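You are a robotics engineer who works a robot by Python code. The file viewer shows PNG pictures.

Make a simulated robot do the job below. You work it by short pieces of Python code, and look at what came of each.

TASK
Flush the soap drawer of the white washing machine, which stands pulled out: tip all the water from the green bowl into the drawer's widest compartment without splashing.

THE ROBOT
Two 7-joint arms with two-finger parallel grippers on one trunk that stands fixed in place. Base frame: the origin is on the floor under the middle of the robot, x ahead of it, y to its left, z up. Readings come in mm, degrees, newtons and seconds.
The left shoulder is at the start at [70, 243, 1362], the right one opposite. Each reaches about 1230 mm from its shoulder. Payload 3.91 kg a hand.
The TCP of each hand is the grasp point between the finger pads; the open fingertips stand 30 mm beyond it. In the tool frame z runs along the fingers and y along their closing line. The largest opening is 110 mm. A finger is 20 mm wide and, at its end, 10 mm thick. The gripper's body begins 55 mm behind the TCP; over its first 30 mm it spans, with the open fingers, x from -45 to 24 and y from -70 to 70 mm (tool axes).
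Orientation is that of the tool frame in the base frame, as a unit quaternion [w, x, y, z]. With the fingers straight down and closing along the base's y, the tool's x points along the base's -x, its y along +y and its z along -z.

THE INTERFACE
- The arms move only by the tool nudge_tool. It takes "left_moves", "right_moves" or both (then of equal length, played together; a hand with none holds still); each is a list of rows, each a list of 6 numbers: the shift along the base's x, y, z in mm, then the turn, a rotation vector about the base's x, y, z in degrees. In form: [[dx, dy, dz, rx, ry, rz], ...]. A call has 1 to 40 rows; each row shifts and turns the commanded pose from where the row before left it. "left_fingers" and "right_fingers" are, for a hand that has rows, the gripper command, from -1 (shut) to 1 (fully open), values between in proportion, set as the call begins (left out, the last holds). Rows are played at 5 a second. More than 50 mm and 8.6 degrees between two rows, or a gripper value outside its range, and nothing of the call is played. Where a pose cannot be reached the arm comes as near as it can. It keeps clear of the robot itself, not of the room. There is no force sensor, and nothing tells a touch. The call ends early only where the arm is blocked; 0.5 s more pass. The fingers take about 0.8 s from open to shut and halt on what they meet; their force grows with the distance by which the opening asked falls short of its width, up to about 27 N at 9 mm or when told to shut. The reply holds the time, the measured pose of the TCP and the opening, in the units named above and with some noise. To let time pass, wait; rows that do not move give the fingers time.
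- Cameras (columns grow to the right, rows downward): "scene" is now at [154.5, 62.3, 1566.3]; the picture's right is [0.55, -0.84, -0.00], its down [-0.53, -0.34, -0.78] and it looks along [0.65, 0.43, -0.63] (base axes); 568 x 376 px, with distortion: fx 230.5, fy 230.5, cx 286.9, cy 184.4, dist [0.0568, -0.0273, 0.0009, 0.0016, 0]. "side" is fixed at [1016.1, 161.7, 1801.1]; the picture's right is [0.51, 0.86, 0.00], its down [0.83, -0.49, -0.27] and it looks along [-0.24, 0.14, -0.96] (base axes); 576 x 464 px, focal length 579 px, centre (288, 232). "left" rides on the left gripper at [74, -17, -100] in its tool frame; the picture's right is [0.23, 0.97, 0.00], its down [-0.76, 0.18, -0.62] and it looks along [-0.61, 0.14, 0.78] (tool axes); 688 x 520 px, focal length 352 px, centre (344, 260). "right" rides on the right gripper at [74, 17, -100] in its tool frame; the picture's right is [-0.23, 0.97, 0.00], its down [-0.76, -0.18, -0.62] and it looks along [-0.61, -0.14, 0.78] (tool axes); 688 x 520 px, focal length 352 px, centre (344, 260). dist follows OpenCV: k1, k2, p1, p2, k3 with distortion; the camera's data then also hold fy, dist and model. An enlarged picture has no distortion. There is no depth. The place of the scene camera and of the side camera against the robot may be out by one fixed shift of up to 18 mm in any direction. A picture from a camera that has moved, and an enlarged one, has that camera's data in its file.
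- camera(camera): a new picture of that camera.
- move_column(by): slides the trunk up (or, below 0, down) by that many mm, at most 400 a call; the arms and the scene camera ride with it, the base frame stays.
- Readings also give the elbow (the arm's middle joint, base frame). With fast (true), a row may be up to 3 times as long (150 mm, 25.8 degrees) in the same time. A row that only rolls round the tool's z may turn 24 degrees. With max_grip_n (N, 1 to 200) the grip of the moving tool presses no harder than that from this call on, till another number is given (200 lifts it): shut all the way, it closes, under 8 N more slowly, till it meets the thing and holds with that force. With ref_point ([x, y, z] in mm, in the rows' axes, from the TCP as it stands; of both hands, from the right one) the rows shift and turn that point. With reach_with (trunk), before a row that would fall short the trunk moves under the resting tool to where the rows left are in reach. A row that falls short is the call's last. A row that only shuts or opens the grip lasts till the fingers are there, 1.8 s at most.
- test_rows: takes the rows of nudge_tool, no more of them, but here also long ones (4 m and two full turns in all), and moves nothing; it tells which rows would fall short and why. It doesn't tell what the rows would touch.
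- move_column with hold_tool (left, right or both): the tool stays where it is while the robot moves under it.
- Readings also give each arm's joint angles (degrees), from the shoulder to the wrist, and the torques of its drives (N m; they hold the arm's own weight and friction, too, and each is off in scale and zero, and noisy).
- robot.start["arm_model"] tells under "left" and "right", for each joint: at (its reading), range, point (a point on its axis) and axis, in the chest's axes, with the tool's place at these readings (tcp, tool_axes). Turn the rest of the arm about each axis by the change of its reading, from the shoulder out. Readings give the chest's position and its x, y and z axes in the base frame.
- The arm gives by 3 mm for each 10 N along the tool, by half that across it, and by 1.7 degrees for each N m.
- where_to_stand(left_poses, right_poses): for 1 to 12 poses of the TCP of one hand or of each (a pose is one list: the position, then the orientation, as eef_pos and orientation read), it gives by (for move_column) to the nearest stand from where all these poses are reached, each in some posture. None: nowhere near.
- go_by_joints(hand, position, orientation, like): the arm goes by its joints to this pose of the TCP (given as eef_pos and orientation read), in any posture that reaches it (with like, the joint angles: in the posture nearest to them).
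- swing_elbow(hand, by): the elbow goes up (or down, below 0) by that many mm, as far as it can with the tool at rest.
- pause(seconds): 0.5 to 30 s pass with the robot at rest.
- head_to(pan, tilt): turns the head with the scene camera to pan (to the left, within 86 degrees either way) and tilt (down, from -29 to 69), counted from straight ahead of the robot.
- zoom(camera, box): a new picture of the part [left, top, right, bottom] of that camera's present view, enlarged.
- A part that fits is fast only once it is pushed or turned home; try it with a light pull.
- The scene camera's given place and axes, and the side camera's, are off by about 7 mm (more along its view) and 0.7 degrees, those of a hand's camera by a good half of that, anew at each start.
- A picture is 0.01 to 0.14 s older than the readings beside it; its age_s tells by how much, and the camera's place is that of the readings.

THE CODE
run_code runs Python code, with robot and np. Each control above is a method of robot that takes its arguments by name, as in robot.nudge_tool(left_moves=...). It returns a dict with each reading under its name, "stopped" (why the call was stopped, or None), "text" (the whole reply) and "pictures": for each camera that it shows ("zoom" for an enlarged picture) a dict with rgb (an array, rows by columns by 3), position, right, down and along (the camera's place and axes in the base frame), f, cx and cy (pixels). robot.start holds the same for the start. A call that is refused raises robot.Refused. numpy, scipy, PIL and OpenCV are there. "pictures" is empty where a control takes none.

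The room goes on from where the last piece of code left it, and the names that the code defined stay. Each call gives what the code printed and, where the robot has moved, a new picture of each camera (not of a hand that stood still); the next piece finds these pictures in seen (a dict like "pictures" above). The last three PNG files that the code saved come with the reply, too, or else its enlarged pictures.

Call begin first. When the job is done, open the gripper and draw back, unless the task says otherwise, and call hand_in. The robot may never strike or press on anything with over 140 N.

Request:
begin()

```text
The code runs in /workdir/runs/start0.
time_s: 0.0
left_eef_pos: [710.1, 488.9, 1154.4]
left_orientation: [0.0, 0.001, 1.0, 0.0]
left_gripper_width: 110.2
left_joint angles: [40.8, 59.2, -26.6, 108.0, 72.0, -113.2, 31.6]
left_joint torques: [39.69, 16.01, 17.45, 7.07, 0.07, 0.07, -0.05]
left_elbow: [286.8, 698.6, 1165.8]
right_eef_pos: [882.7, -123.6, 1170.8]
right_orientation: [0.001, 0.0, 1.0, -0.001]
right_gripper_width: 110.1
right_joint angles: [64.2, 24.1, -48.4, 86.6, 61.4, -115.8, 46.9]
right_joint torques: [48.46, 5.98, 14.96, 9.63, 0.55, 0.23, -0.18]
right_elbow: [535.3, -439.7, 1163.7]
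trunk travel left (down, up): [-808.0, 132.0]
chest position: [14.0, 3.5, 1363.2]
chest axes: [[1.0, 0.0, -0.0099], [0.0, 1.0, -0.0026], [0.0099, 0.0026, 0.9999]]
head pan, tilt: [33.2, 38.5]
at 0 s; pictures: scene, right, left, side
```

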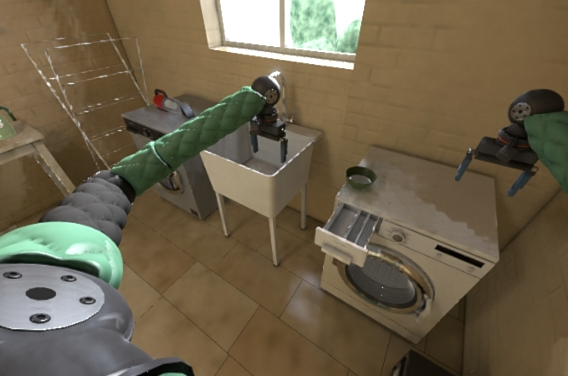

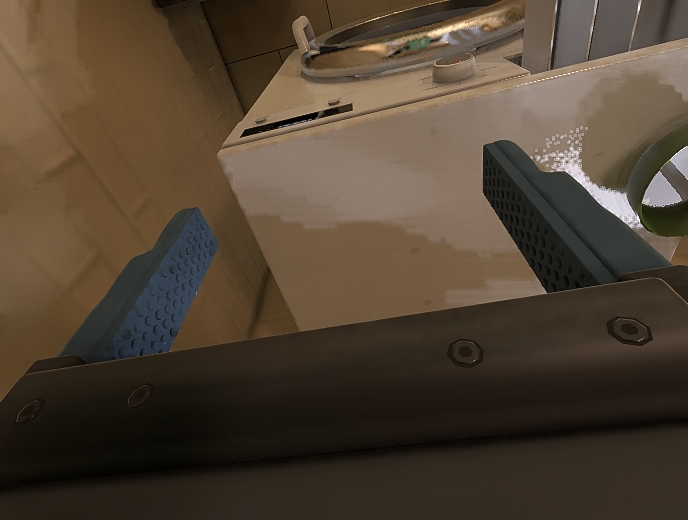

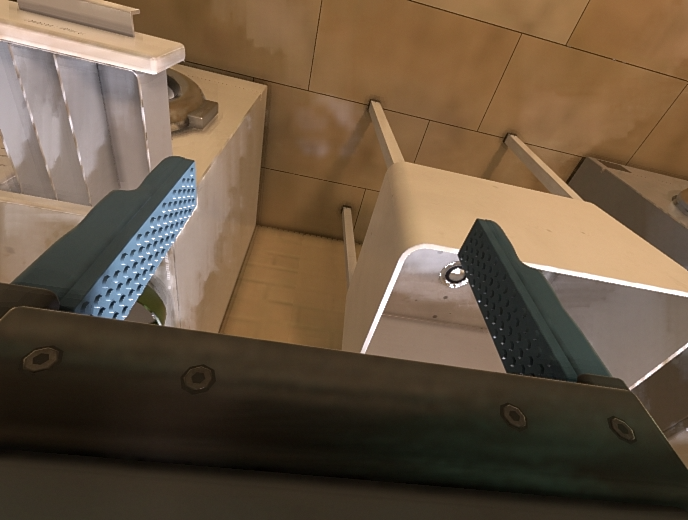

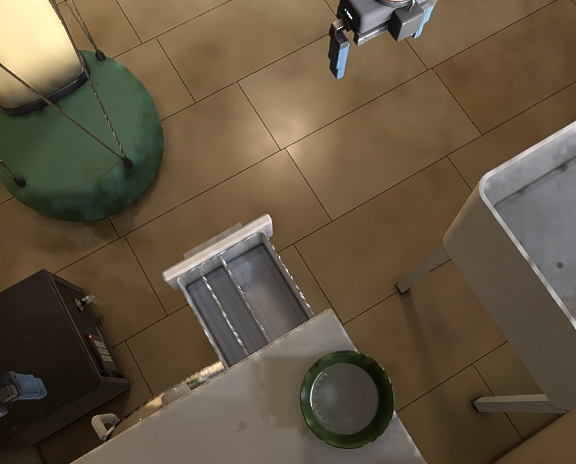

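```python
import numpy as np, json
from PIL import Image
print({k:v for k,v in robot.start.items() if k not in('pictures','text')})
for k,p in robot.start['pictures'].items(): print(k,{a:b for a,b in p.items() if a!='rgb'})
z1=robot.zoom(camera='side',box=[150,200,330,380])['pictures']['zoom']
z2=robot.zoom(camera='side',box=[285,335,413,463])['pictures']['zoom']
z3=robot.zoom(camera='scene',box=[305,150,405,275])['pictures']['zoom']
for z in (z1,z2,z3): print({a:b for a,b in z.items() if a!='rgb'}, z['rgb'].shape)
```

```text
{'stopped': None, 'time_s': 0.0, 'left_eef_pos': [710.1, 488.9, 1154.4], 'left_orientation': [0.0, 0.001, 1.0, 0.0], 'left_gripper_width': 110.2, 'left_joint angles': [40.8, 59.2, -26.6, 108.0, 72.0, -113.2, 31.6], 'left_joint torques': [39.69, 16.01, 17.45, 7.07, 0.07, 0.07, -0.05], 'left_elbow': [286.8, 698.6, 1165.8], 'right_eef_pos': [882.7, -123.6, 1170.8], 'right_orientation': [0.001, 0.0, 1.0, -0.001], 'right_gripper_width': 110.1, 'right_joint angles': [64.2, 24.1, -48.4, 86.6, 61.4, -115.8, 46.9], 'right_joint torques': [48.46, 5.98, 14.96, 9.63, 0.55, 0.23, -0.18], 'right_elbow': [535.3, -439.7, 1163.7], 'trunk travel left (down, up)': [-808.0, 132.0], 'chest position': [14.0, 3.5, 1363.2], 'chest axes': [[1.0, 0.0, -0.0099], [0.0, 1.0, -0.0026], [0.0099, 0.0026, 0.9999]], 'head pan, tilt': [33.2, 38.5], 'arm_model': {'left': {'at': [40.84, 59.2, -26.56, 107.96, 71.96, -113.22, 31.57], 'range': [[-66.0, 170.0], [-23.0, 147.0], [-147.0, 147.0], [2.0, 144.0], [-164.0, 164.0], [-115.0, 115.0], [-172.0, 172.0]], 'point': [[56.6, 152.4, 1.7], [56.5, 239.0, 1.9], [111.5, 378.5, -60.0], [274.0, 695.5, -193.3], [420.4, 646.0, -138.5], [683.6, 481.8, -0.6], [684.6, 482.1, -55.6]], 'axis': [[0.0, -1.0, -0.0026], [0.75, -0.0017, 0.6614], [-0.3387,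 -0.8599, 0.3818], [0.1729, -0.4558, -0.8731], [-0.7754, 0.4837, -0.406], [-0.524, -0.8516, -0.0139], [-0.0182, -0.0051, 0.9998]], 'slides': [False, False, False, False, False, False, False], 'tcp': [687.1, 482.8, -190.6], 'tool_axes': [[-0.9998, 0.0007, -0.0182], [0.0006, 1.0, 0.0051], [0.0182, 0.0051, -0.9998]]}, 'right': {'at': [64.23, 24.08, -48.36, 86.6, 61.42, -115.8, 46.89], 'range': [[-66.0, 170.0], [-23.0, 147.0], [-147.0, 147.0], [2.0, 144.0], [-164.0, 164.0], [-115.0, 115.0], [-172.0, 172.0]], 'point': [[56.6, -159.4, 0.9], [56.6, -246.0, 0.7], [190.6, -312.0, -62.5], [524.0, -440.9, -192.6], [650.4, -352.7, -136.3], [856.4, -130.1, 16.1], [857.4, -129.9, -38.8]], 'axis': [[0.0, -1.0, -0.0026], [-0.4258, 0.0023, -0.9048], [0.826, -0.4071, -0.3898], [0.073, -0.6086, 0.7901], [0.6069, 0.6557, 0.4491], [0.7299, -0.6835, 0.0116], [0.019, 0.0034, -0.9998]], 'slides': [False, False, False, False, False, False, False], 'tcp': [860.0, -129.5, -173.8], 'tool_axes': [[-0.9998, 0.0, -0.019], [0.0, 1.0, 0.0034], [0.019, 0.0034, -0.9998]]}}}
scene {'position': array([ 154.5,   62.3, 1566.3]), 'right': array([ 0.5477, -0.8366, -0.0032]), 'down': array([-0.5287, -0.3431, -0.7764]), 'along': array([ 0.6485,  0.427 , -0.6302]), 'f': 230.5, 'cx': 286.9, 'cy': 184.4, 'fy': 230.5, 'dist': array([ 0.0568, -0.0273,  0.0009,  0.0016,  0.    ]), 'model': 'radial', 'age_s': 0.046}
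right {'position': array([ 810.7, -105.8, 1271.7]), 'right': array([ 2.275e-01,  9.737e-01, -9.000e-04]), 'down': array([ 0.762 , -0.1775,  0.6228]), 'along': array([ 0.6064, -0.1424, -0.7824]), 'f': 352.4, 'cx': 344.0, 'cy': 260.0, 'age_s': 0.052}
left {'position': array([ 637.2,  472. , 1254.9]), 'right': array([-2.277e-01,  9.738e-01,  1.000e-04]), 'down': array([0.7621, 0.178 , 0.6225]), 'along': array([ 0.6061,  0.1418, -0.7826]), 'f': 352.4, 'cx': 344.0, 'cy': 260.0, 'age_s': 0.048}
side {'position': array([1016.1,  161.7, 1801.1]), 'right': array([0.5106, 0.8598, 0.    ]), 'down': array([ 0.8269, -0.491 , -0.2743]), 'along': array([-0.2359,  0.1401, -0.9616]), 'f': 578.9, 'cx': 288.0, 'cy': 232.0, 'age_s': 0.053}
{'position': array([1016.1,  161.7, 1801.1]), 'right': array([0.5106, 0.8598, 0.    ]), 'down': array([ 0.8269, -0.491 , -0.2743]), 'along': array([-0.2359,  0.1401, -0.9616]), 'f': 1492.3, 'cx': 411.7, 'cy': 82.5, 'age_s': 0.053} (464, 576, 3)
{'position': array([1016.1,  161.7, 1801.1]), 'right': array([0.5106, 0.8598, 0.    ]), 'down': array([ 0.8269, -0.491 , -0.2743]), 'along': array([-0.2359,  0.1401, -0.9616]), 'f': 2098.6, 'cx': 66.9, 'cy': -373.4, 'age_s': 0.053} (464, 576, 3)
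{'position': array([ 154.5,   62.3, 1566.3]), 'right': array([ 0.5477, -0.8366, -0.0032]), 'down': array([-0.5287, -0.3431, -0.7764]), 'along': array([ 0.6485,  0.427 , -0.6302]), 'f': 699.7, 'cx': 80.4, 'cy': 104.2, 'age_s': 0.046} (377, 568, 3)
at 0 s; pictures: 002_zoom.png, 003_zoom.png, 004_zoom.png
```

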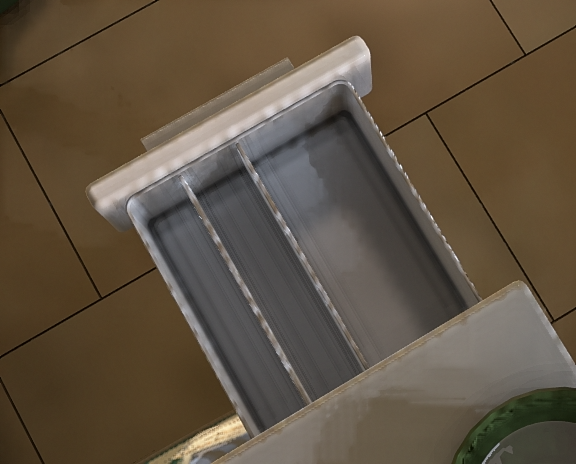

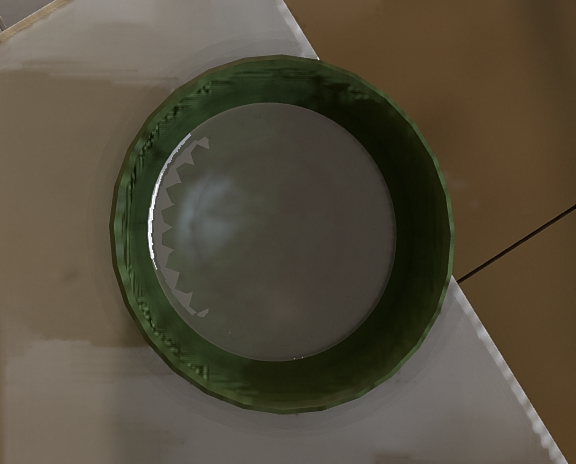

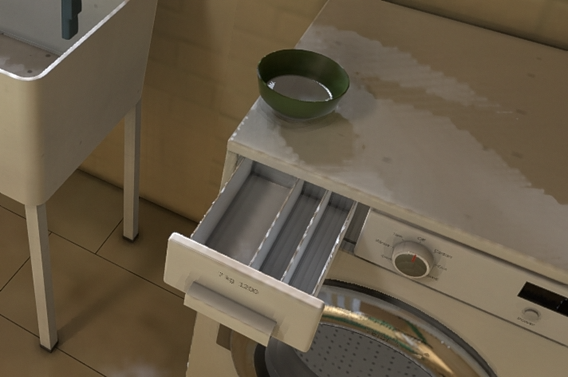

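```python
import cv2
from scipy.spatial.transform import Rotation as Rot
from scipy.optimize import least_squares
np.set_printoptions(precision=1,suppress=True,linewidth=150)
def ray(p,u,v):
    if p.get('dist') is not None:
        K=np.array([[p['f'],0,p['cx']],[0,p.get('fy',p['f']),p['cy']],[0,0,1]])
        x,y=cv2.undistortPoints(np.array([[[u,v]]],float),K,np.array(p['dist']))[0,0]
    else: x,y=(u-p['cx'])/p['f'],(v-p['cy'])/p['f']
    d=x*np.array(p['right'])+y*np.array(p['down'])+np.array(p['along'])
    return np.array(p['position'],float),d/np.linalg.norm(d)
def tri(*obs):
    A=np.zeros((3,3));b=np.zeros(3);rs=[]
    for p,u,v in obs:
        o,d=ray(p,u,v);M=np.eye(3)-np.outer(d,d);A+=M;b+=M@o;rs.append((o,M))
    X=np.linalg.solve(A,b)
    return X,[round(float(np.linalg.norm(M@(X-o))),1) for o,M in rs]
def atz(p,u,v,z):
    o,d=ray(p,u,v);return o+d*(z-o[2])/d[2]
def proj(p,X):
    X=np.atleast_2d(X)-np.array(p['position'])
    x=X@np.array(p['right']);y=X@np.array(p['down']);z=X@np.array(p['along'])
    x=x/z;y=y/z
    if p.get('dist') is not None:
        k1,k2,p1,p2,k3=p['dist'];r2=x*x+y*y;s=1+k1*r2+k2*r2**2+k3*r2**3
        x,y=x*s+2*p1*x*y+p2*(r2+2*x*x),y*s+p1*(r2+2*y*y)+2*p2*x*y
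    return np.c_[x*p['f']+p['cx'],y*p['f']+p['cy']]
print('washer corner',tri((z1,522,282),(z3,229,141)))
print('drawer front left',tri((z1,360,38),(z3,172,233)))
print('drawer front right',tri((z1,87,190),(z3,324,301)))
print('div1 front',tri((z1,238,147),(z3,250,264)))
print('div2 front',tri((z1,184,180),(z3,283,280)))
print('bowl',tri((z2,282,234),(z3,303,76)))
S=robot.start['pictures']
print('left fingers in side',proj(S['side'],[[710.1,488.9-60,1124.4],[710.1,488.9+60,1124.4],[882.7,-123.6+60,1140.8]]))
```

```text
washer corner (array([932. , 299.1, 857.7]), [7.0, 7.0])
drawer front left (array([735.6, 293.2, 844.9]), [6.2, 6.2])
drawer front right (array([737.1,  88.7, 850.7]), [6.7, 6.7])
div1 front (array([756.2, 187.7, 830.9]), [7.3, 7.3])
div2 front (array([757.4, 144.5, 828.5]), [5.9, 5.9])
bowl (array([1062.1,  242.2,  921.5]), [7.8, 7.8])
left fingers in side [[344.   80.8]
 [419.6  40.2]
 [ 49.2 397.4]]
at 0 s; pictures: none, as the robot has not moved
```

```python
st=robot.start
def Rq(q): return Rot.from_quat([q[1],q[2],q[3],q[0]])
def qR(R):
    q=R.as_quat();return [float(q[3]),float(q[0]),float(q[1]),float(q[2])]
cmd={h:[np.array(st[h+'_eef_pos'],float),Rq(st[h+'_orientation'])] for h in('left','right')}
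def rows_to(h,P,R=None,step=30,rstep=5,frm=None):
    p0,R0=frm if frm is not None else cmd[h]
    if R is None:R=R0
    d=np.array(P,float)-p0;rv=(R*R0.inv()).as_rotvec(degrees=True)
    n=int(max(1,np.ceil(np.linalg.norm(d)/step),np.ceil(np.linalg.norm(rv)/rstep)))
    return [list(map(float,np.r_[d/n,rv/n]))]*n
def show(r,h='left'):
    print('t',r['time_s'],'stopped',r['stopped'],'pos',r[h+'_eef_pos'],'q',r[h+'_orientation'],'w',r[h+'_gripper_width'],'\n  j',r[h+'_joint angles'],'elb',r[h+'_elbow'],'tq',r[h+'_joint torques'],'chest',r['chest position'])
def play(h,rows,**kw):
    global last
    r=robot.nudge_tool(**{h+'_moves':rows},**kw);last=r
    for row in rows:
        cmd[h][0]=cmd[h][0]+np.array(row[:3]);cmd[h][1]=Rot.from_rotvec(row[3:],degrees=True)*cmd[h][1]
    show(r,h)
    e=np.linalg.norm(np.array(r[h+'_eef_pos'])-cmd[h][0]);ea=np.degrees((Rq(r[h+'_orientation'])*cmd[h][1].inv()).magnitude())
    print('  err %.1f mm %.1f deg'%(e,ea))
    if r['stopped'] or e>6 or ea>3: print(r['text'])
    return r
def go(h,P,R=None,step=30,rstep=5,**kw): return play(h,rows_to(h,P,R,step,rstep),**kw)
Rdown=Rq([0,0,1,0])
rows=rows_to('left',[830,250,1050],Rdown)
print(robot.test_rows(left_moves=rows)['text'])
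```

```text
every row is in reach
at 0 s; pictures: scene, side
```

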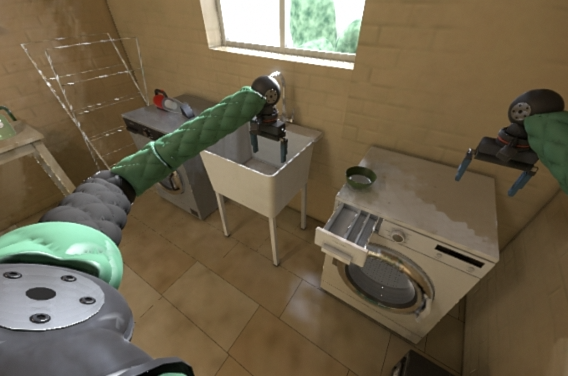

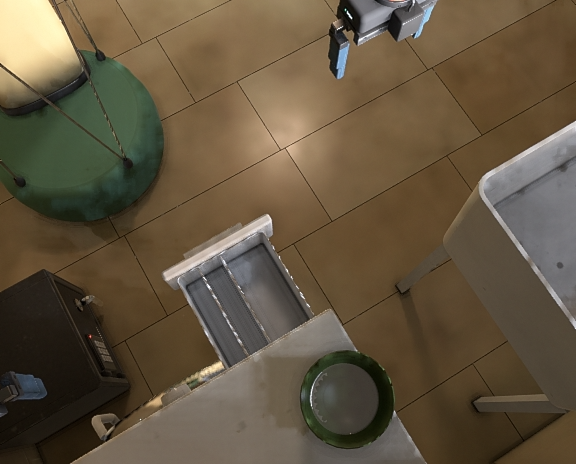

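```python
r=go('left',[800,250,1050],Rdown)
A=robot.camera(camera='left')['pictures']['left']
```

```text
t 3.3 stopped None pos [798.8, 248.0, 1053.4] q [0.0, 0.001, 1.0, -0.001] w 110.2 
  j [56.6, 42.5, -55.7, 100.3, 67.3, -103.2, 47.6] elb [431.5, 586.2, 1151.3] tq [52.55, 5.91, 18.87, 8.82, 0.24, -0.02, -0.02] chest [16.2, 0.3, 1363.1]
  err 4.1 mm 0.2 deg
at 3 s; pictures: scene, left, side
```

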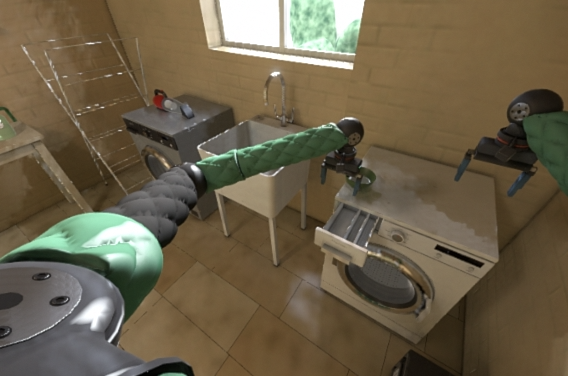

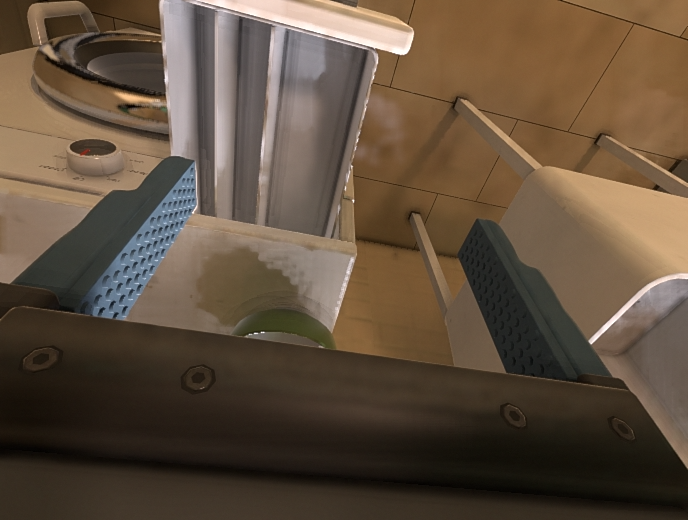

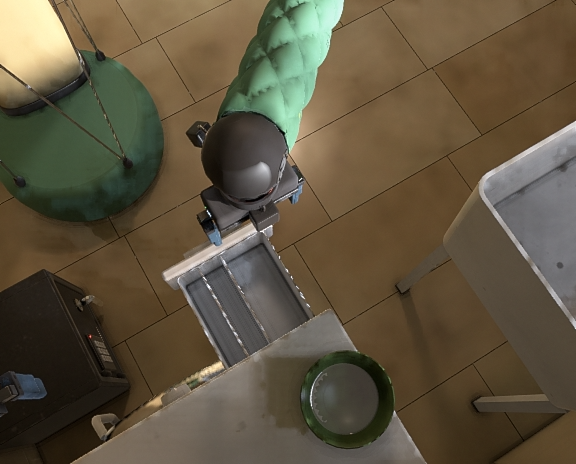

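```python
def Ry(a): return Rot.from_euler('y',a,degrees=True)
def Rx(a): return Rot.from_euler('x',a,degrees=True)
def Rz(a): return Rot.from_euler('z',a,degrees=True)
def save(p,n): Image.fromarray(p['rgb']).save(n+'.png')
r=go('left',[740,230,1020],Rdown); robot.pause(seconds=0.5)
B=robot.camera(camera='left')['pictures']['left'];save(B,'B')
r=go('left',[990,250,1030],Ry(-10)*Rdown); robot.pause(seconds=0.5)
C=robot.camera(camera='left')['pictures']['left'];save(C,'C')
```

```text
t 4.3 stopped None pos [740.8, 230.3, 1022.4] q [0.001, 0.001, 1.0, -0.001] w 110.2 
  j [52.9, 44.7, -57.0, 107.9, 66.4, -101.6, 53.0] elb [406.1, 602.4, 1133.3] tq [48.17, 6.66, 18.54, 8.34, 0.11, -0.06, -0.01] chest [14.3, 1.9, 1362.1]
  err 2.5 mm 0.2 deg
t 7.1 stopped None pos [989.3, 249.8, 1033.8] q [0.085, -0.001, 0.996, 0.001] w 110.2 
  j [64.3, 31.0, -58.7, 72.9, 57.8, -90.4, 33.4] elb [511.8, 495.0, 1171.9] tq [63.51, 3.21, 17.82, 10.51, -0.19, 0.3, -0.03] chest [16.3, 0.6, 1360.2]
  err 3.9 mm 0.3 deg
at 8 s; pictures: scene, left, side, B.png, C.png
```

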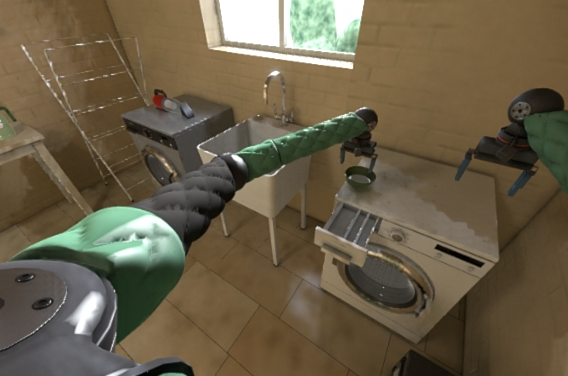

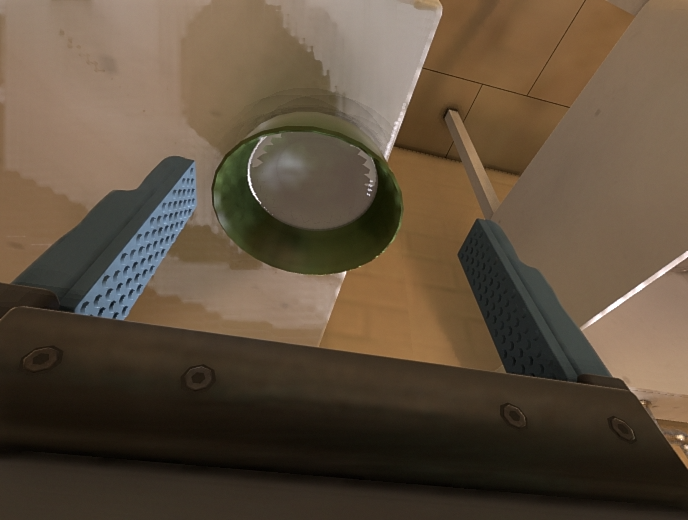

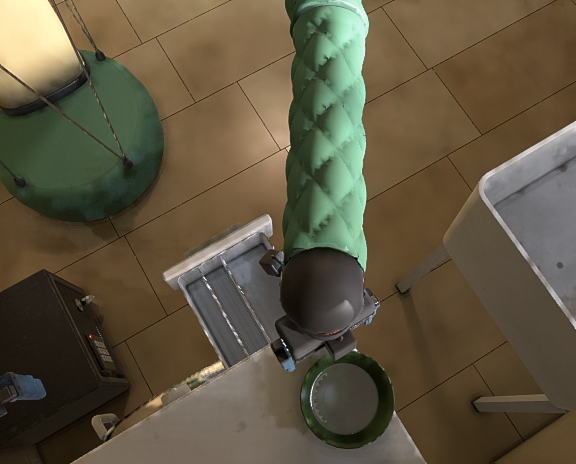

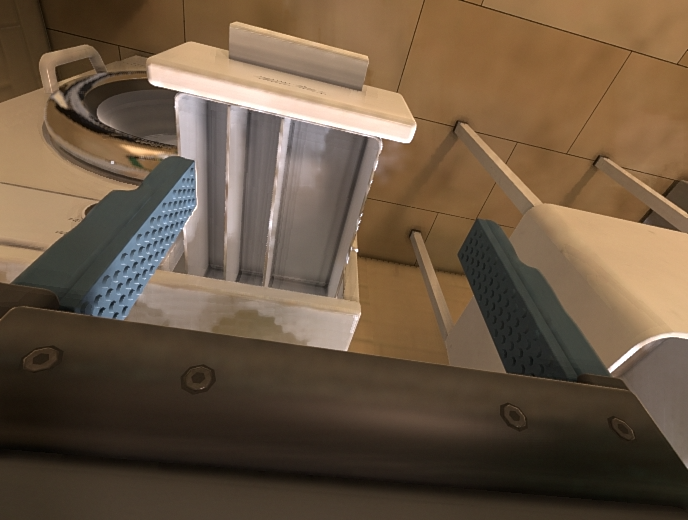

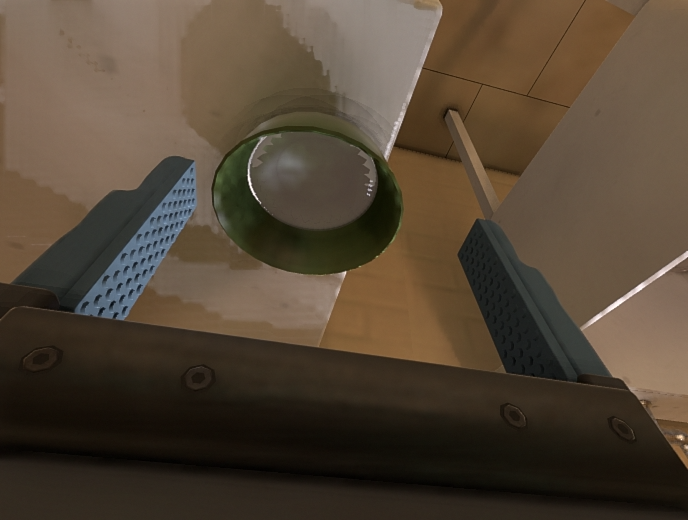

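```python
Cz=robot.zoom(camera='left',box=[190,90,430,290])['pictures']['zoom'];save(Cz,'Cz')
rows=rows_to('left',[910,250,1010],Ry(-30)*Rdown)
print(robot.test_rows(left_moves=rows)['text'])
r=play('left',rows)
r=go('left',[920,250,950],Ry(-50)*Rdown); robot.pause(seconds=0.5)
D=robot.camera(camera='left')['pictures']['left'];save(D,'D')
```

```text
every row is in reach
t 8.8 stopped None pos [908.8, 248.1, 1012.1] q [0.259, 0.001, 0.966, 0.001] w 110.2 
  j [54.7, 41.4, -58.8, 96.0, 42.6, -76.7, 46.6] elb [431.0, 576.4, 1131.8] tq [54.23, 5.43, 18.99, 10.07, -0.37, 0.6, -0.17] chest [14.6, 1.1, 1360.4]
  err 3.1 mm 0.2 deg
t 10.4 stopped None pos [919.8, 247.6, 952.7] q [0.42, -0.001, 0.908, 0.001] w 110.2 
  j [46.7, 42.0, -59.3, 96.9, 19.4, -59.3, 56.5] elb [389.9, 583.0, 1082.7] tq [48.98, 7.61, 19.08, 11.58, -0.93, 0.55, -0.04] chest [15.2, 0.6, 1361.3]
  err 3.6 mm 0.4 deg
at 11 s; pictures: scene, left, side, Cz.png, D.png
```

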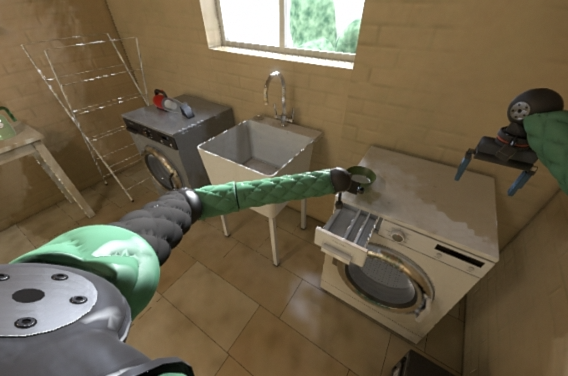

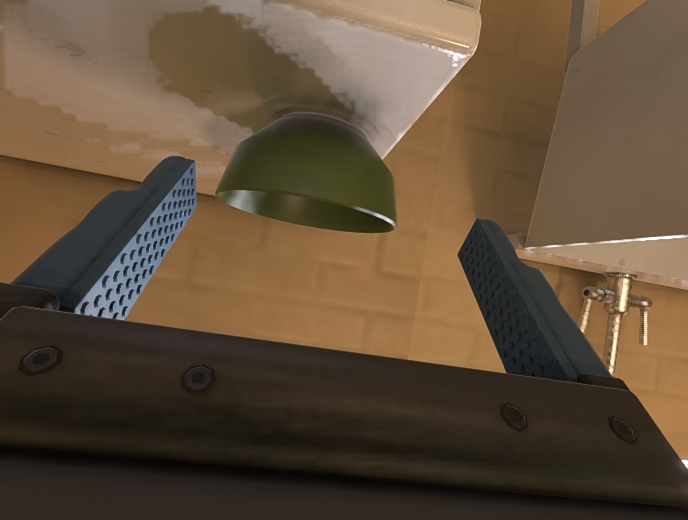

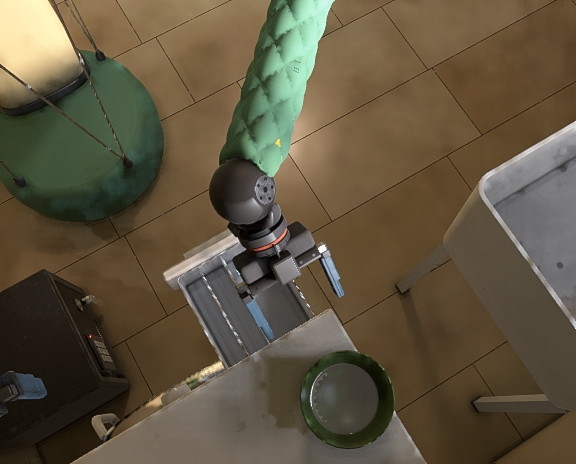

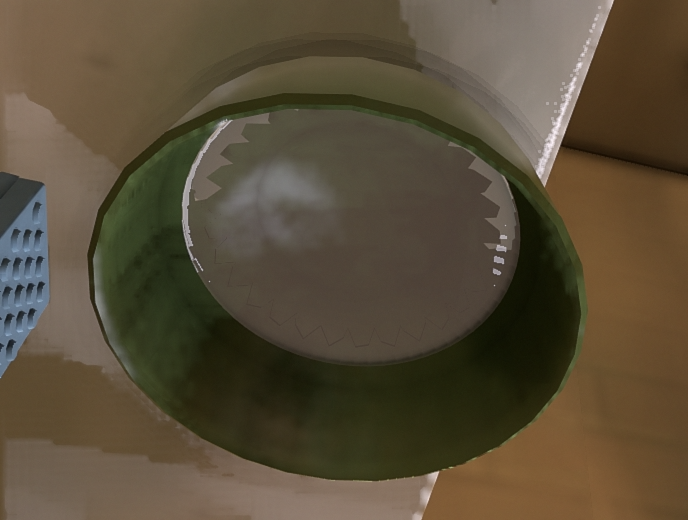

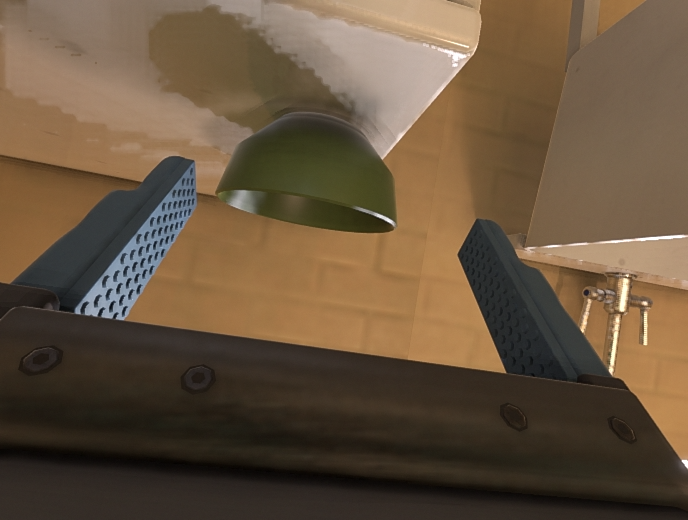

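```python
Dz=robot.zoom(camera='left',box=[200,85,420,255])['pictures']['zoom'];save(Dz,'Dz')
def crop(p,box,n,s=4):
    im=Image.fromarray(p['rgb']).crop(box);im=im.resize((im.width*s,im.height*s),Image.BICUBIC)
    a=np.array(im)
    for u in range((box[0]//20+1)*20,box[2],20):
        x=int((u-box[0]+.5)*s);cv2.line(a,(x,0),(x,8),(255,255,0),1);cv2.putText(a,str(u),(x-12,20),0,0.38,(255,255,0),1)
    for v in range((box[1]//20+1)*20,box[3],20):
        y=int((v-box[1]+.5)*s);cv2.line(a,(0,y),(8,y),(255,255,0),1);cv2.putText(a,str(v),(10,y+4),0,0.38,(255,255,0),1)
    Image.fromarray(a).save(n+'.png')
crop(A,(150,0,430,270),'Ac',3);crop(B,(140,20,430,330),'Bc',3)
for p in (A,B,C,D,Cz,Dz): print({a:b for a,b in p.items() if a!='rgb'})
```

```text
{'position': array([ 726. ,  230.6, 1155. ]), 'right': array([-0.2,  1. , -0. ]), 'down': array([0.8, 0.2, 0.6]), 'along': array([ 0.6,  0.1, -0.8]), 'f': 352.4, 'cx': 344.0, 'cy': 260.0, 'age_s': 0.033}
{'position': array([ 667. ,  212.6, 1123.9]), 'right': array([-0.2,  1. ,  0. ]), 'down': array([0.8, 0.2, 0.6]), 'along': array([ 0.6,  0.1, -0.8]), 'f': 352.4, 'cx': 344.0, 'cy': 260.0, 'age_s': 0.039}
{'position': array([ 899.5,  231.2, 1120.3]), 'right': array([-0.2,  1. , -0. ]), 'down': array([0.6, 0.2, 0.7]), 'along': array([ 0.7,  0.1, -0.7]), 'f': 352.4, 'cx': 344.0, 'cy': 260.0, 'age_s': 0.048}
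{'position': array([794.8, 230.6, 960.8]), 'right': array([-0.2,  1. , -0.2]), 'down': array([0. , 0.2, 1. ]), 'along': array([ 1. ,  0.1, -0. ]), 'f': 352.4, 'cx': 344.0, 'cy': 260.0, 'age_s': 0.039}
{'position': array([ 899.5,  231.2, 1120.3]), 'right': array([-0.2,  1. , -0. ]), 'down': array([0.6, 0.2, 0.7]), 'along': array([ 0.7,  0.1, -0.7]), 'f': 916.2, 'cx': 432.4, 'cy': 442.0, 'age_s': 0.048}
{'position': array([794.8, 230.6, 960.8]), 'right': array([-0.2,  1. , -0.2]), 'down': array([0. , 0.2, 1. ]), 'along': array([ 1. ,  0.1, -0. ]), 'f': 1077.8, 'cx': 448.0, 'cy': 535.3, 'age_s': 0.039}
at 11 s; pictures: Dz.png, Ac.png, Bc.png
```

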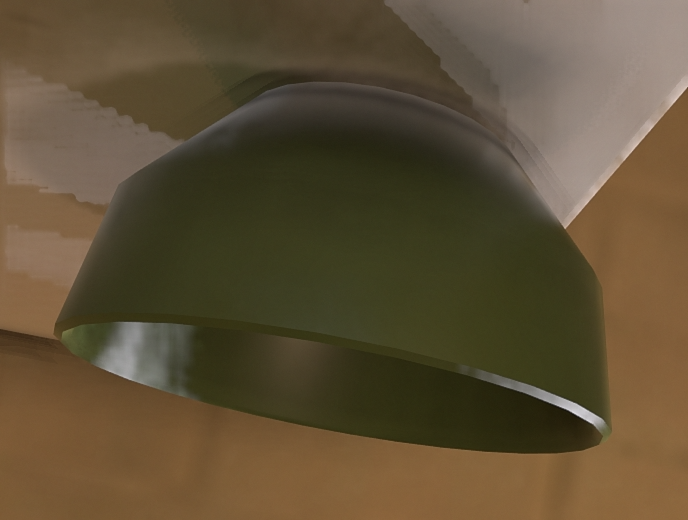

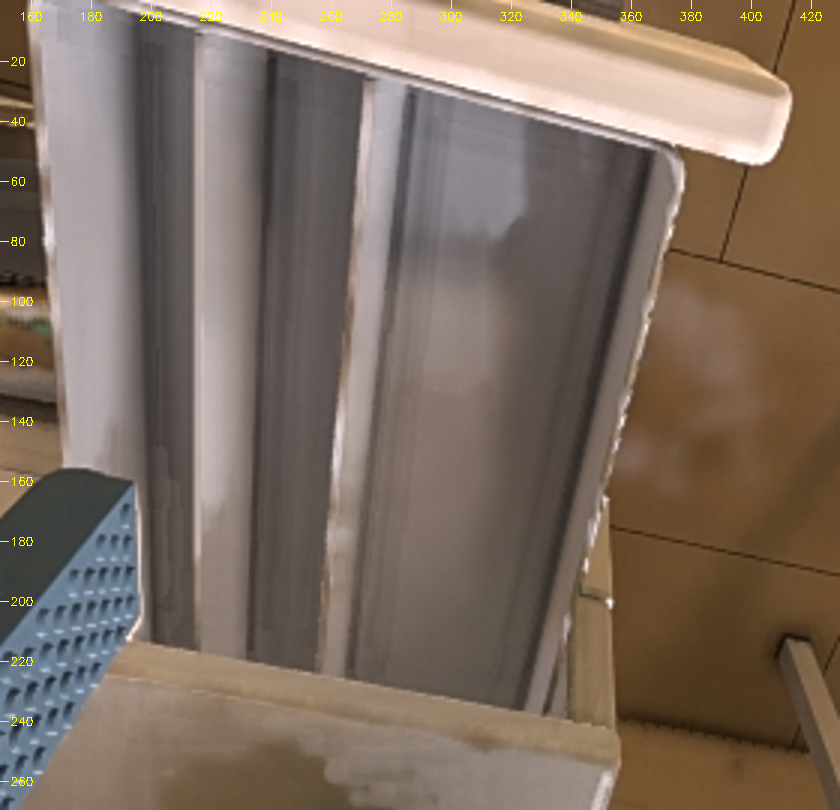

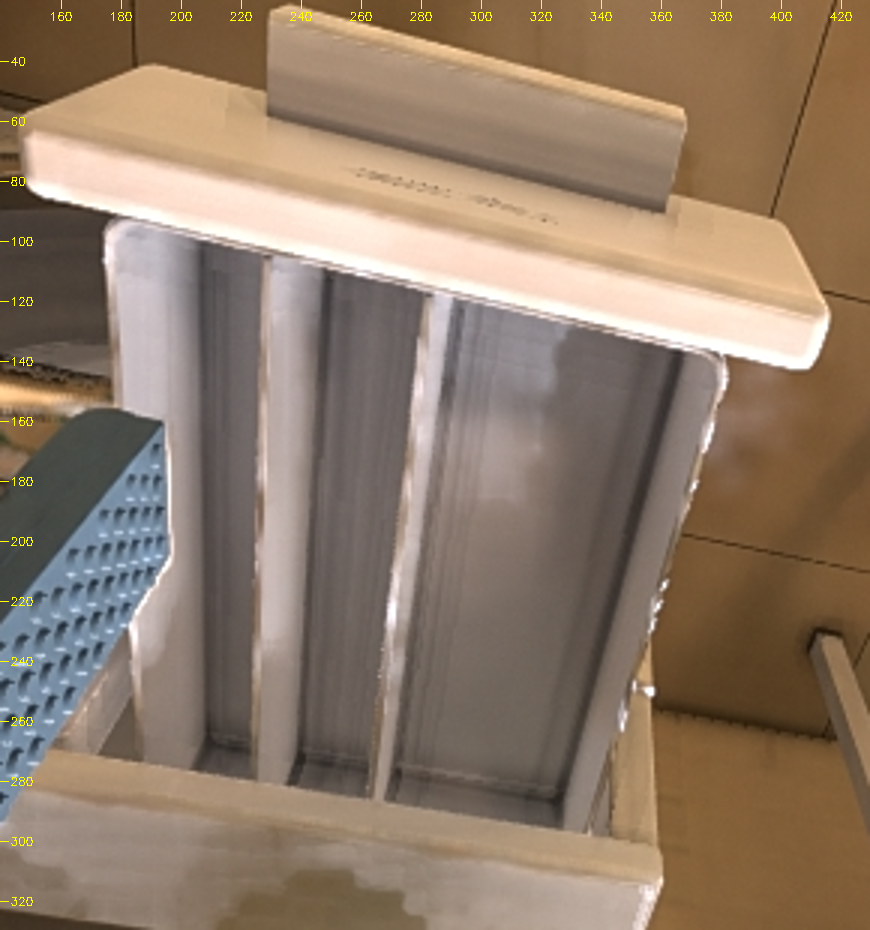

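```python
print('corner top',tri((A,356,254),(B,360,313),(C,442,9),(D,474,53)))
print('div1 front',tri((A,272.5,26),(B,283,117)))
print('div2 front',tri((A,216,10),(B,228.5,104)))
print('left front corner',tri((A,376,50),(B,380,139)))
print('panel left back',tri((A,406,53),(B,409,142)))
rimC=[(88,262),(96,215),(122,172),(165,133),(220,106),(284,93),(353,95),(421,113),(484,146),(535,190),(570,244),(587,302),(582,358),(556,407),(508,445),(440,471),(365,480),(290,473),(215,446),(150,404),(112,358),(95,310)]
rimD=[(54,332),(62,322),(110,312),(180,313),(290,327),(380,343),(460,364),(540,391),(600,417),(611,433),(598,447),(540,453),(440,447),(340,432),(240,411),(150,386),(90,362)]
def resid(v,obs):
    out=[]
    for p,pts in obs:
        th=np.linspace(0,2*np.pi,1440)
        c=proj(p,np.c_[v[0]+v[3]*np.cos(th),v[1]+v[3]*np.sin(th),np.full_like(th,v[2])])
        for q in pts: out.append(np.min(np.linalg.norm(c-q,axis=1)))
    return out
f=least_squares(resid,[1062,242,915,69],args=([(Cz,rimC),(Dz,rimD)],),diff_step=1e-4);print('rim',f.x,np.sqrt(np.mean(f.fun**2)));bowl=f.x
# profile from silhouette in Dz: points at plane through the axis, normal to view
def prof(p,u,v):
    o,d=ray(p,u,v);t=np.dot(bowl[:2]-o[:2],d[:2])/np.dot(d[:2],d[:2]);X=o+t*d;return np.linalg.norm(X[:2]-bowl[:2]),X[2]
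for q in [(54,332),(120,184),(190,138),(255,98),(611,433),(602,285),(565,228),(515,155)]: print(q,np.array(prof(Dz,*q)))
watC=[(182,207),(190,165),(222,122),(200,270),(250,325),(310,355),(370,366),(440,350),(495,305),(519,240),(510,185)]
for zz in (870,875,880,885,890):
    P=np.array([atz(Cz,*q,zz)[:2] for q in watC]);g=least_squares(lambda v:np.linalg.norm(P-v[:2],axis=1)-v[2],[1060,240,50]);print(zz,g.x)
for nm,pts in (('div1',[(272.5,26),(266,110),(257,224)]),('left',[(377,56),(360,122),(345,188)])):
    print(nm,[atz(A,*q,830) for q in pts])
```

```text
corner top (array([947. , 296. , 850.8]), [2.6, 0.9, 1.3, 2.5])
div1 front (array([766.8, 181.7, 817. ]), [1.4, 1.4])
div2 front (array([766.6, 137. , 816.5]), [1.0, 1.0])
left front corner (array([763. , 265.6, 826.3]), [0.7, 0.7])
panel left back (array([759.2, 289.5, 828.9]), [0.8, 0.8])
rim [1080.4  238.3  916.5   72.1] 2.2366153077696724
(54, 332) [ 72.6 917.5]
(120, 184) [ 64.2 877.7]
(190, 138) [ 49.9 860.7]
(255, 98) [ 35.9 845.2]
(611, 433) [ 71.2 915.7]
(602, 285) [ 62.6 877.3]
(565, 228) [ 50.6 863. ]
(515, 155) [ 34.2 844.8]
870 [1083.7  238.5   55.2]
875 [1080.   238.4   54.1]
880 [1076.4  238.3   53. ]
885 [1072.7  238.1   51.9]
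890 [1069.   238.    50.8]
div1 [array([765.6, 182.3, 830. ]), array([828.9, 183.2, 830. ]), array([950.3, 184.7, 830. ])]
left [array([766.7, 266.5, 830. ]), array([819.9, 266.4, 830. ]), array([886.4, 268.2, 830. ])]
at 11 s; pictures: none, as the robot has not moved
```

```python
def Rgrasp(al,lean=13):
    a=np.radians(al);l=np.radians(lean)
    er=np.array([np.cos(a),np.sin(a),0]);z=-(np.cos(l)*np.array([0,0,1.])+np.sin(l)*er)
    x=np.array([-np.sin(a),np.cos(a),0]);y=np.cross(z,x)
    return Rot.from_matrix(np.c_[x,y,z]),er
AL=135
Rg,er=Rgrasp(AL)
Pg=np.r_[bowl[:2],916]+er*70.5
zt=Rg.as_matrix()[:,2]
print(Pg,Rg.as_matrix().round(2).tolist())
def long_rows(h,poses):
    rows=[];p0,R0=cmd[h]
    for P,R in poses:
        rows.append(list(map(float,np.r_[np.array(P)-p0,(R*R0.inv()).as_rotvec(degrees=True)])));p0,R0=np.array(P,float),R
    return rows
R0,_=Rgrasp(0)
poses=[([900,270,1020],Ry(-30)*Rdown),(Pg-zt*90,Rg),(Pg,Rg),(Pg+[0,0,40],Rg)]
for t in (0.33,0.66,1):
    al=AL*(1-t);R,e=Rgrasp(al);c=np.r_[bowl[:2],956]*(1-t)+np.array([922,225,956])*t
    poses.append((c+e*70.5,R))
for th,lz in ((20,920),(40,875),(60,855),(80,845),(100,840),(115,840)):
    Rt=Ry(-th);poses.append((np.array([850,225,lz])+Rt.apply([142.5,0,0]),Rt*R0))
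print(robot.test_rows(left_moves=long_rows('left',poses))['text'])
```

```text
[1030.6  288.1  916. ] [[-0.71, -0.69, 0.16], [-0.71, 0.69, -0.16], [0.0, -0.22, -0.97]]
every row is in reach
at 11 s; pictures: scene, side
```

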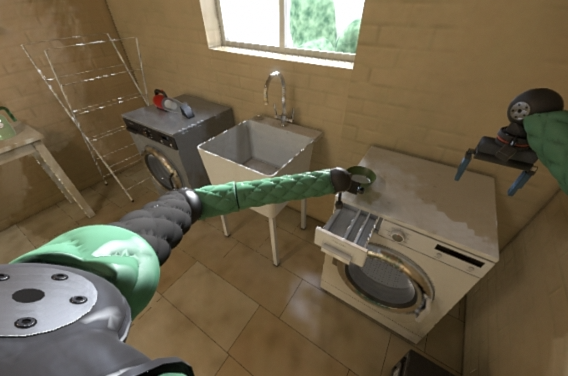

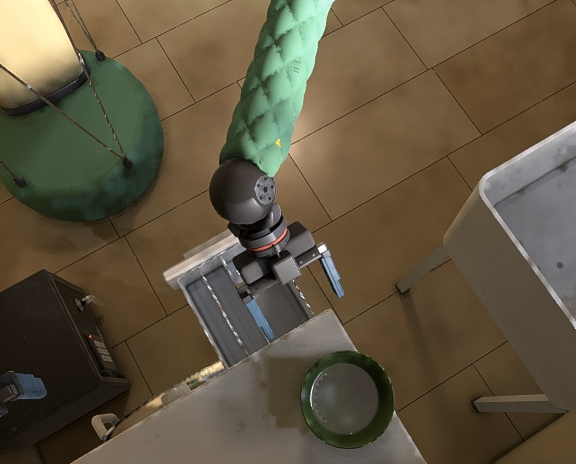

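```python
r=go('left',[900,270,1020],Ry(-30)*Rdown)
Rw=Rx(35)*Rz(90)*Rdown
rows=rows_to('right',[850,-20,1060],Rw)
print(robot.test_rows(right_moves=rows)['text'])
r=play('right',rows)
r=go('right',[850,30,950],Rw)
```

```text
t 12.3 stopped None pos [899.1, 270.1, 1022.1] q [0.258, -0.001, 0.966, 0.002] w 110.2 
  j [55.0, 44.0, -58.7, 97.7, 44.4, -76.5, 46.4] elb [420.1, 596.1, 1141.5] tq [53.59, 6.54, 19.37, 8.95, -0.4, 0.47, -0.13] chest [15.3, 0.8, 1361.5]
  err 2.3 mm 0.3 deg
every row is in reach
t 13.3 stopped stopped in row 3 (right hand): the arm was blocked; the commanded pose is now the measured one pos [880.5, -116.6, 1164.5] q [0.012, -0.038, 0.999, 0.009] w 110.1 
  j [65.6, 25.8, -52.2, 87.8, 64.3, -111.6, 44.6] elb [534.3, -452.6, 1176.7] tq [47.31, 4.95, 15.62, 7.4, 0.62, -0.07, 0.23] chest [13.9, 2.8, 1362.7]
  err 145.5 mm 90.5 deg
time_s: 13.3
left_eef_pos: [900.0, 267.6, 1022.8]
left_orientation: [0.258, -0.002, 0.966, 0.002]
left_gripper_width: 110.2
left_joint angles: [55.0, 43.9, -58.8, 97.7, 44.3, -76.6, 46.4]
left_joint torques: [52.16, 6.67, 19.87, 9.12, -0.28, 0.6, -0.04]
left_elbow: [418.9, 596.1, 1143.2]
right_eef_pos: [880.5, -116.6, 1164.5]
right_orientation: [0.012, -0.038, 0.999, 0.009]
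right_gripper_width: 110.1
right_joint angles: [65.6, 25.8, -52.2, 87.8, 64.3, -111.6, 44.6]
right_joint torques: [47.31, 4.95, 15.62, 7.4, 0.62, -0.07, 0.23]
right_elbow: [534.3, -452.6, 1176.7]
right joints allow a turn about the tool's z of: [130.0, -220.0]
trunk travel left (down, up): [-808.0, 132.0]
chest position: [13.9, 2.8, 1362.7]
chest axes: [[0.9999, -0.0003, -0.0108], [0.0002, 1.0, -0.0018], [0.0108, 0.0018, 0.9999]]
head pan, tilt: [33.2, 38.5]
stopped in row 3 (right hand): the arm was blocked; the commanded pose is now the measured one
t 14.1 stopped stopped in row 2 (right hand): the arm was blocked; the commanded pose is now the measured one pos [879.7, -112.9, 1155.5] q [0.011, -0.038, 0.999, 0.009] w 110.1 
  j [65.7, 25.9, -53.2, 87.8, 64.6, -110.7, 45.0] elb [534.8, -451.0, 1177.0] tq [48.76, 6.16, 15.76, 8.14, 0.57, -0.09, -0.08] chest [14.5, 2.3, 1361.7]
  err 252.1 mm 90.5 deg
time_s: 14.1
left_eef_pos: [899.2, 267.8, 1023.3]
left_orientation: [0.258, -0.002, 0.966, 0.002]
left_gripper_width: 110.2
left_joint angles: [55.0, 43.9, -58.7, 97.7, 44.3, -76.7, 46.5]
left_joint torques: [52.06, 6.76, 19.55, 9.44, -0.35, 0.64, -0.02]
left_elbow: [420.5, 593.1, 1142.7]
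right_eef_pos: [879.7, -112.9, 1155.5]
right_orientation: [0.011, -0.038, 0.999, 0.009]
right_gripper_width: 110.1
right_joint angles: [65.7, 25.9, -53.2, 87.8, 64.6, -110.7, 45.0]
right_joint torques: [48.76, 6.16, 15.76, 8.14, 0.57, -0.09, -0.08]
right_elbow: [534.8, -451.0, 1177.0]
right joints allow a turn about the tool's z of: [130.0, -220.0]
trunk travel left (down, up): [-807.0, 133.0]
chest position: [14.5, 2.3, 1361.7]
chest axes: [[0.9999, -0.0002, -0.0108], [0.0001, 1.0, -0.0015], [0.0108, 0.0015, 0.9999]]
head pan, tilt: [33.2, 38.5]
stopped in row 2 (right hand): the arm was blocked; the commanded pose is now the measured one
at 14 s; pictures: scene, right, left, side
```

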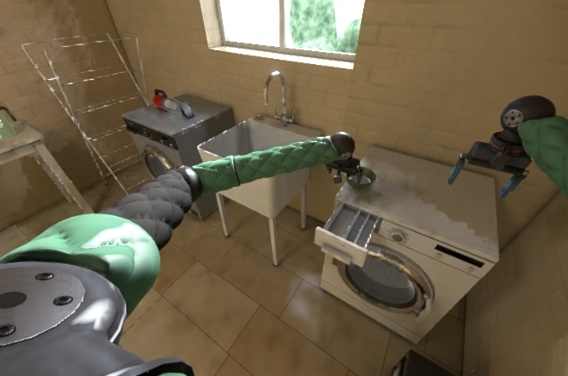

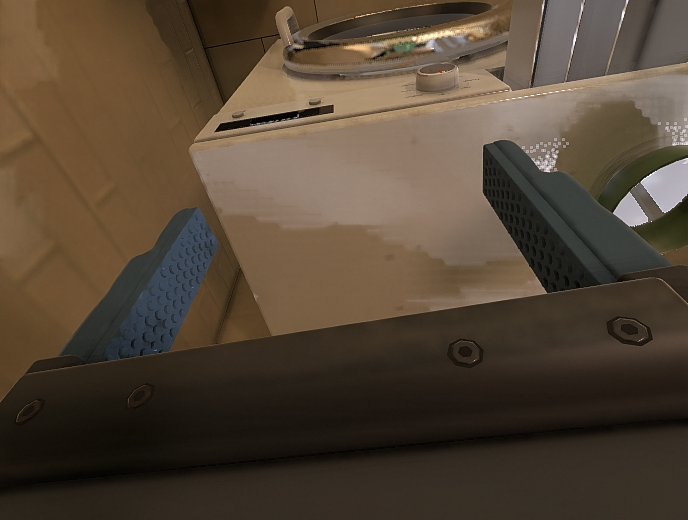

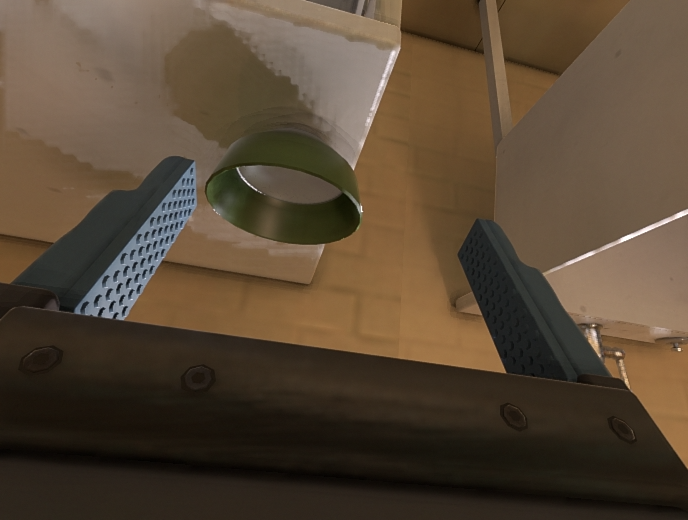

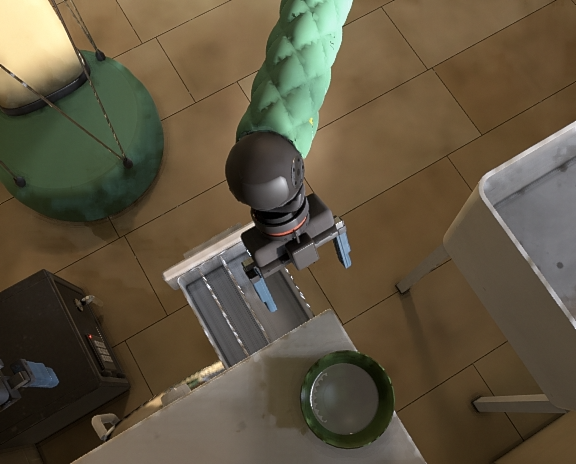

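```python
def sync(h,r): cmd[h]=[np.array(r[h+'_eef_pos'],float),Rq(r[h+'_orientation'])]
sync('right',r)
_play=play
def play(h,rows,**kw):
    r=_play(h,rows,**kw)
    if r['stopped']:
        sync(h,r);raise RuntimeError('stopped: '+r['stopped'])
    return r
r=robot.head_to(pan=-45,tilt=35)
E=robot.camera(camera='scene')['pictures']['scene']
print(proj(E,[r['right_elbow']]))
Image.fromarray(E['rgb']).resize((1136,752),Image.BICUBIC).save('E.png')
```

```text
[[282.8 188.1]]
at 16 s; pictures: scene, side, E.png
```

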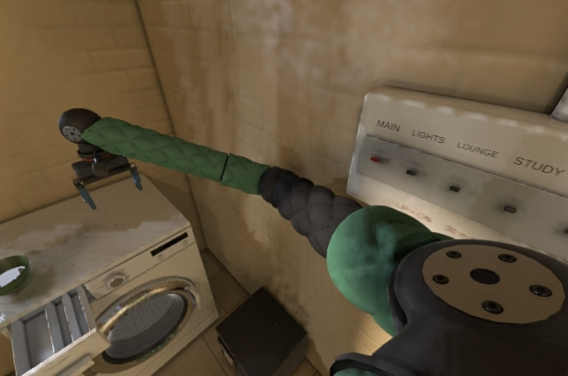

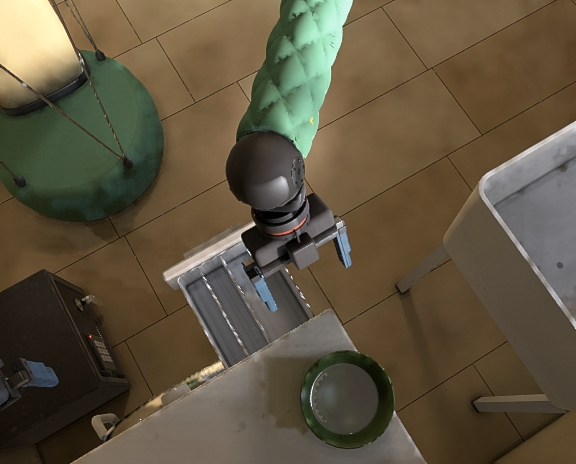

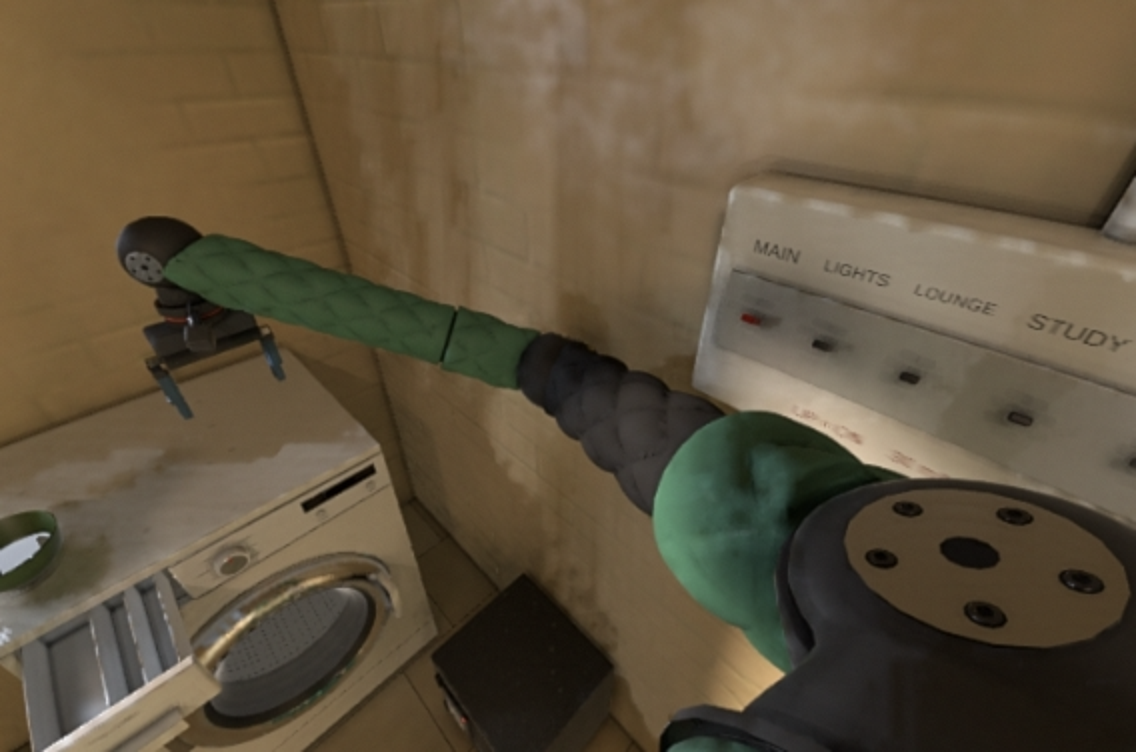

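```python
print('wall foot',atz(E,207,250,0),atz(E,250,294,0),atz(E,325,372,0))
r=robot.swing_elbow(hand='right',by=-25);show(r,'right');sync('right',r)
AM=robot.start['arm_model']
def fk(h,j,r):
    m=AM[h];T=np.eye(4);pts=[]
    for i in range(7):
        p=np.array(m['point'][i]);a=np.array(m['axis'][i]);a=a/np.linalg.norm(a)
        pts.append(T[:3,:3]@p+T[:3,3])
        Ri=Rot.from_rotvec(a*np.radians(j[i]-m['at'][i])).as_matrix();Ti=np.eye(4);Ti[:3,:3]=Ri;Ti[:3,3]=p-Ri@p;T=T@Ti
    Cx=np.array(r['chest axes']).T;c=np.array(r['chest position'])
    tcp=T[:3,:3]@np.array(m['tcp'])+T[:3,3];Rt=T[:3,:3]@np.array(m['tool_axes']).T
    return Cx@tcp+c,Rot.from_matrix(Cx@Rt),np.array([Cx@p+c for p in pts])
print(fk('right',r['right_joint angles'],r)[0],fk('right',r['right_joint angles'],r)[2])
```

```text
wall foot [1502.2 -509.     0. ] [ 947.6 -531.     0. ] [ 315.5 -556.3    0. ]
t 16.7 stopped None pos [880.9, -112.3, 1155.4] q [0.012, -0.039, 0.999, 0.01] w 110.1 
  j [62.2, 23.2, -47.1, 87.8, 59.5, -114.6, 42.8] elb [532.1, -432.3, 1147.5] tq [47.79, 4.21, 14.17, 8.43, 0.68, -0.22, -0.21] chest [14.7, 2.3, 1361.8]
[ 868.6 -114.7 1165.6] [[  71.3 -157.1 1362.3]
 [  71.3 -243.7 1362.3]
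 [ 203.1 -307.5 1292.6]
 [ 531.9 -431.7 1147.1]
 [ 657.8 -342.2 1202.5]
 [ 862.8 -119.1 1355.4]
 [ 864.5 -117.8 1300.6]]
at 17 s; pictures: scene, side
```

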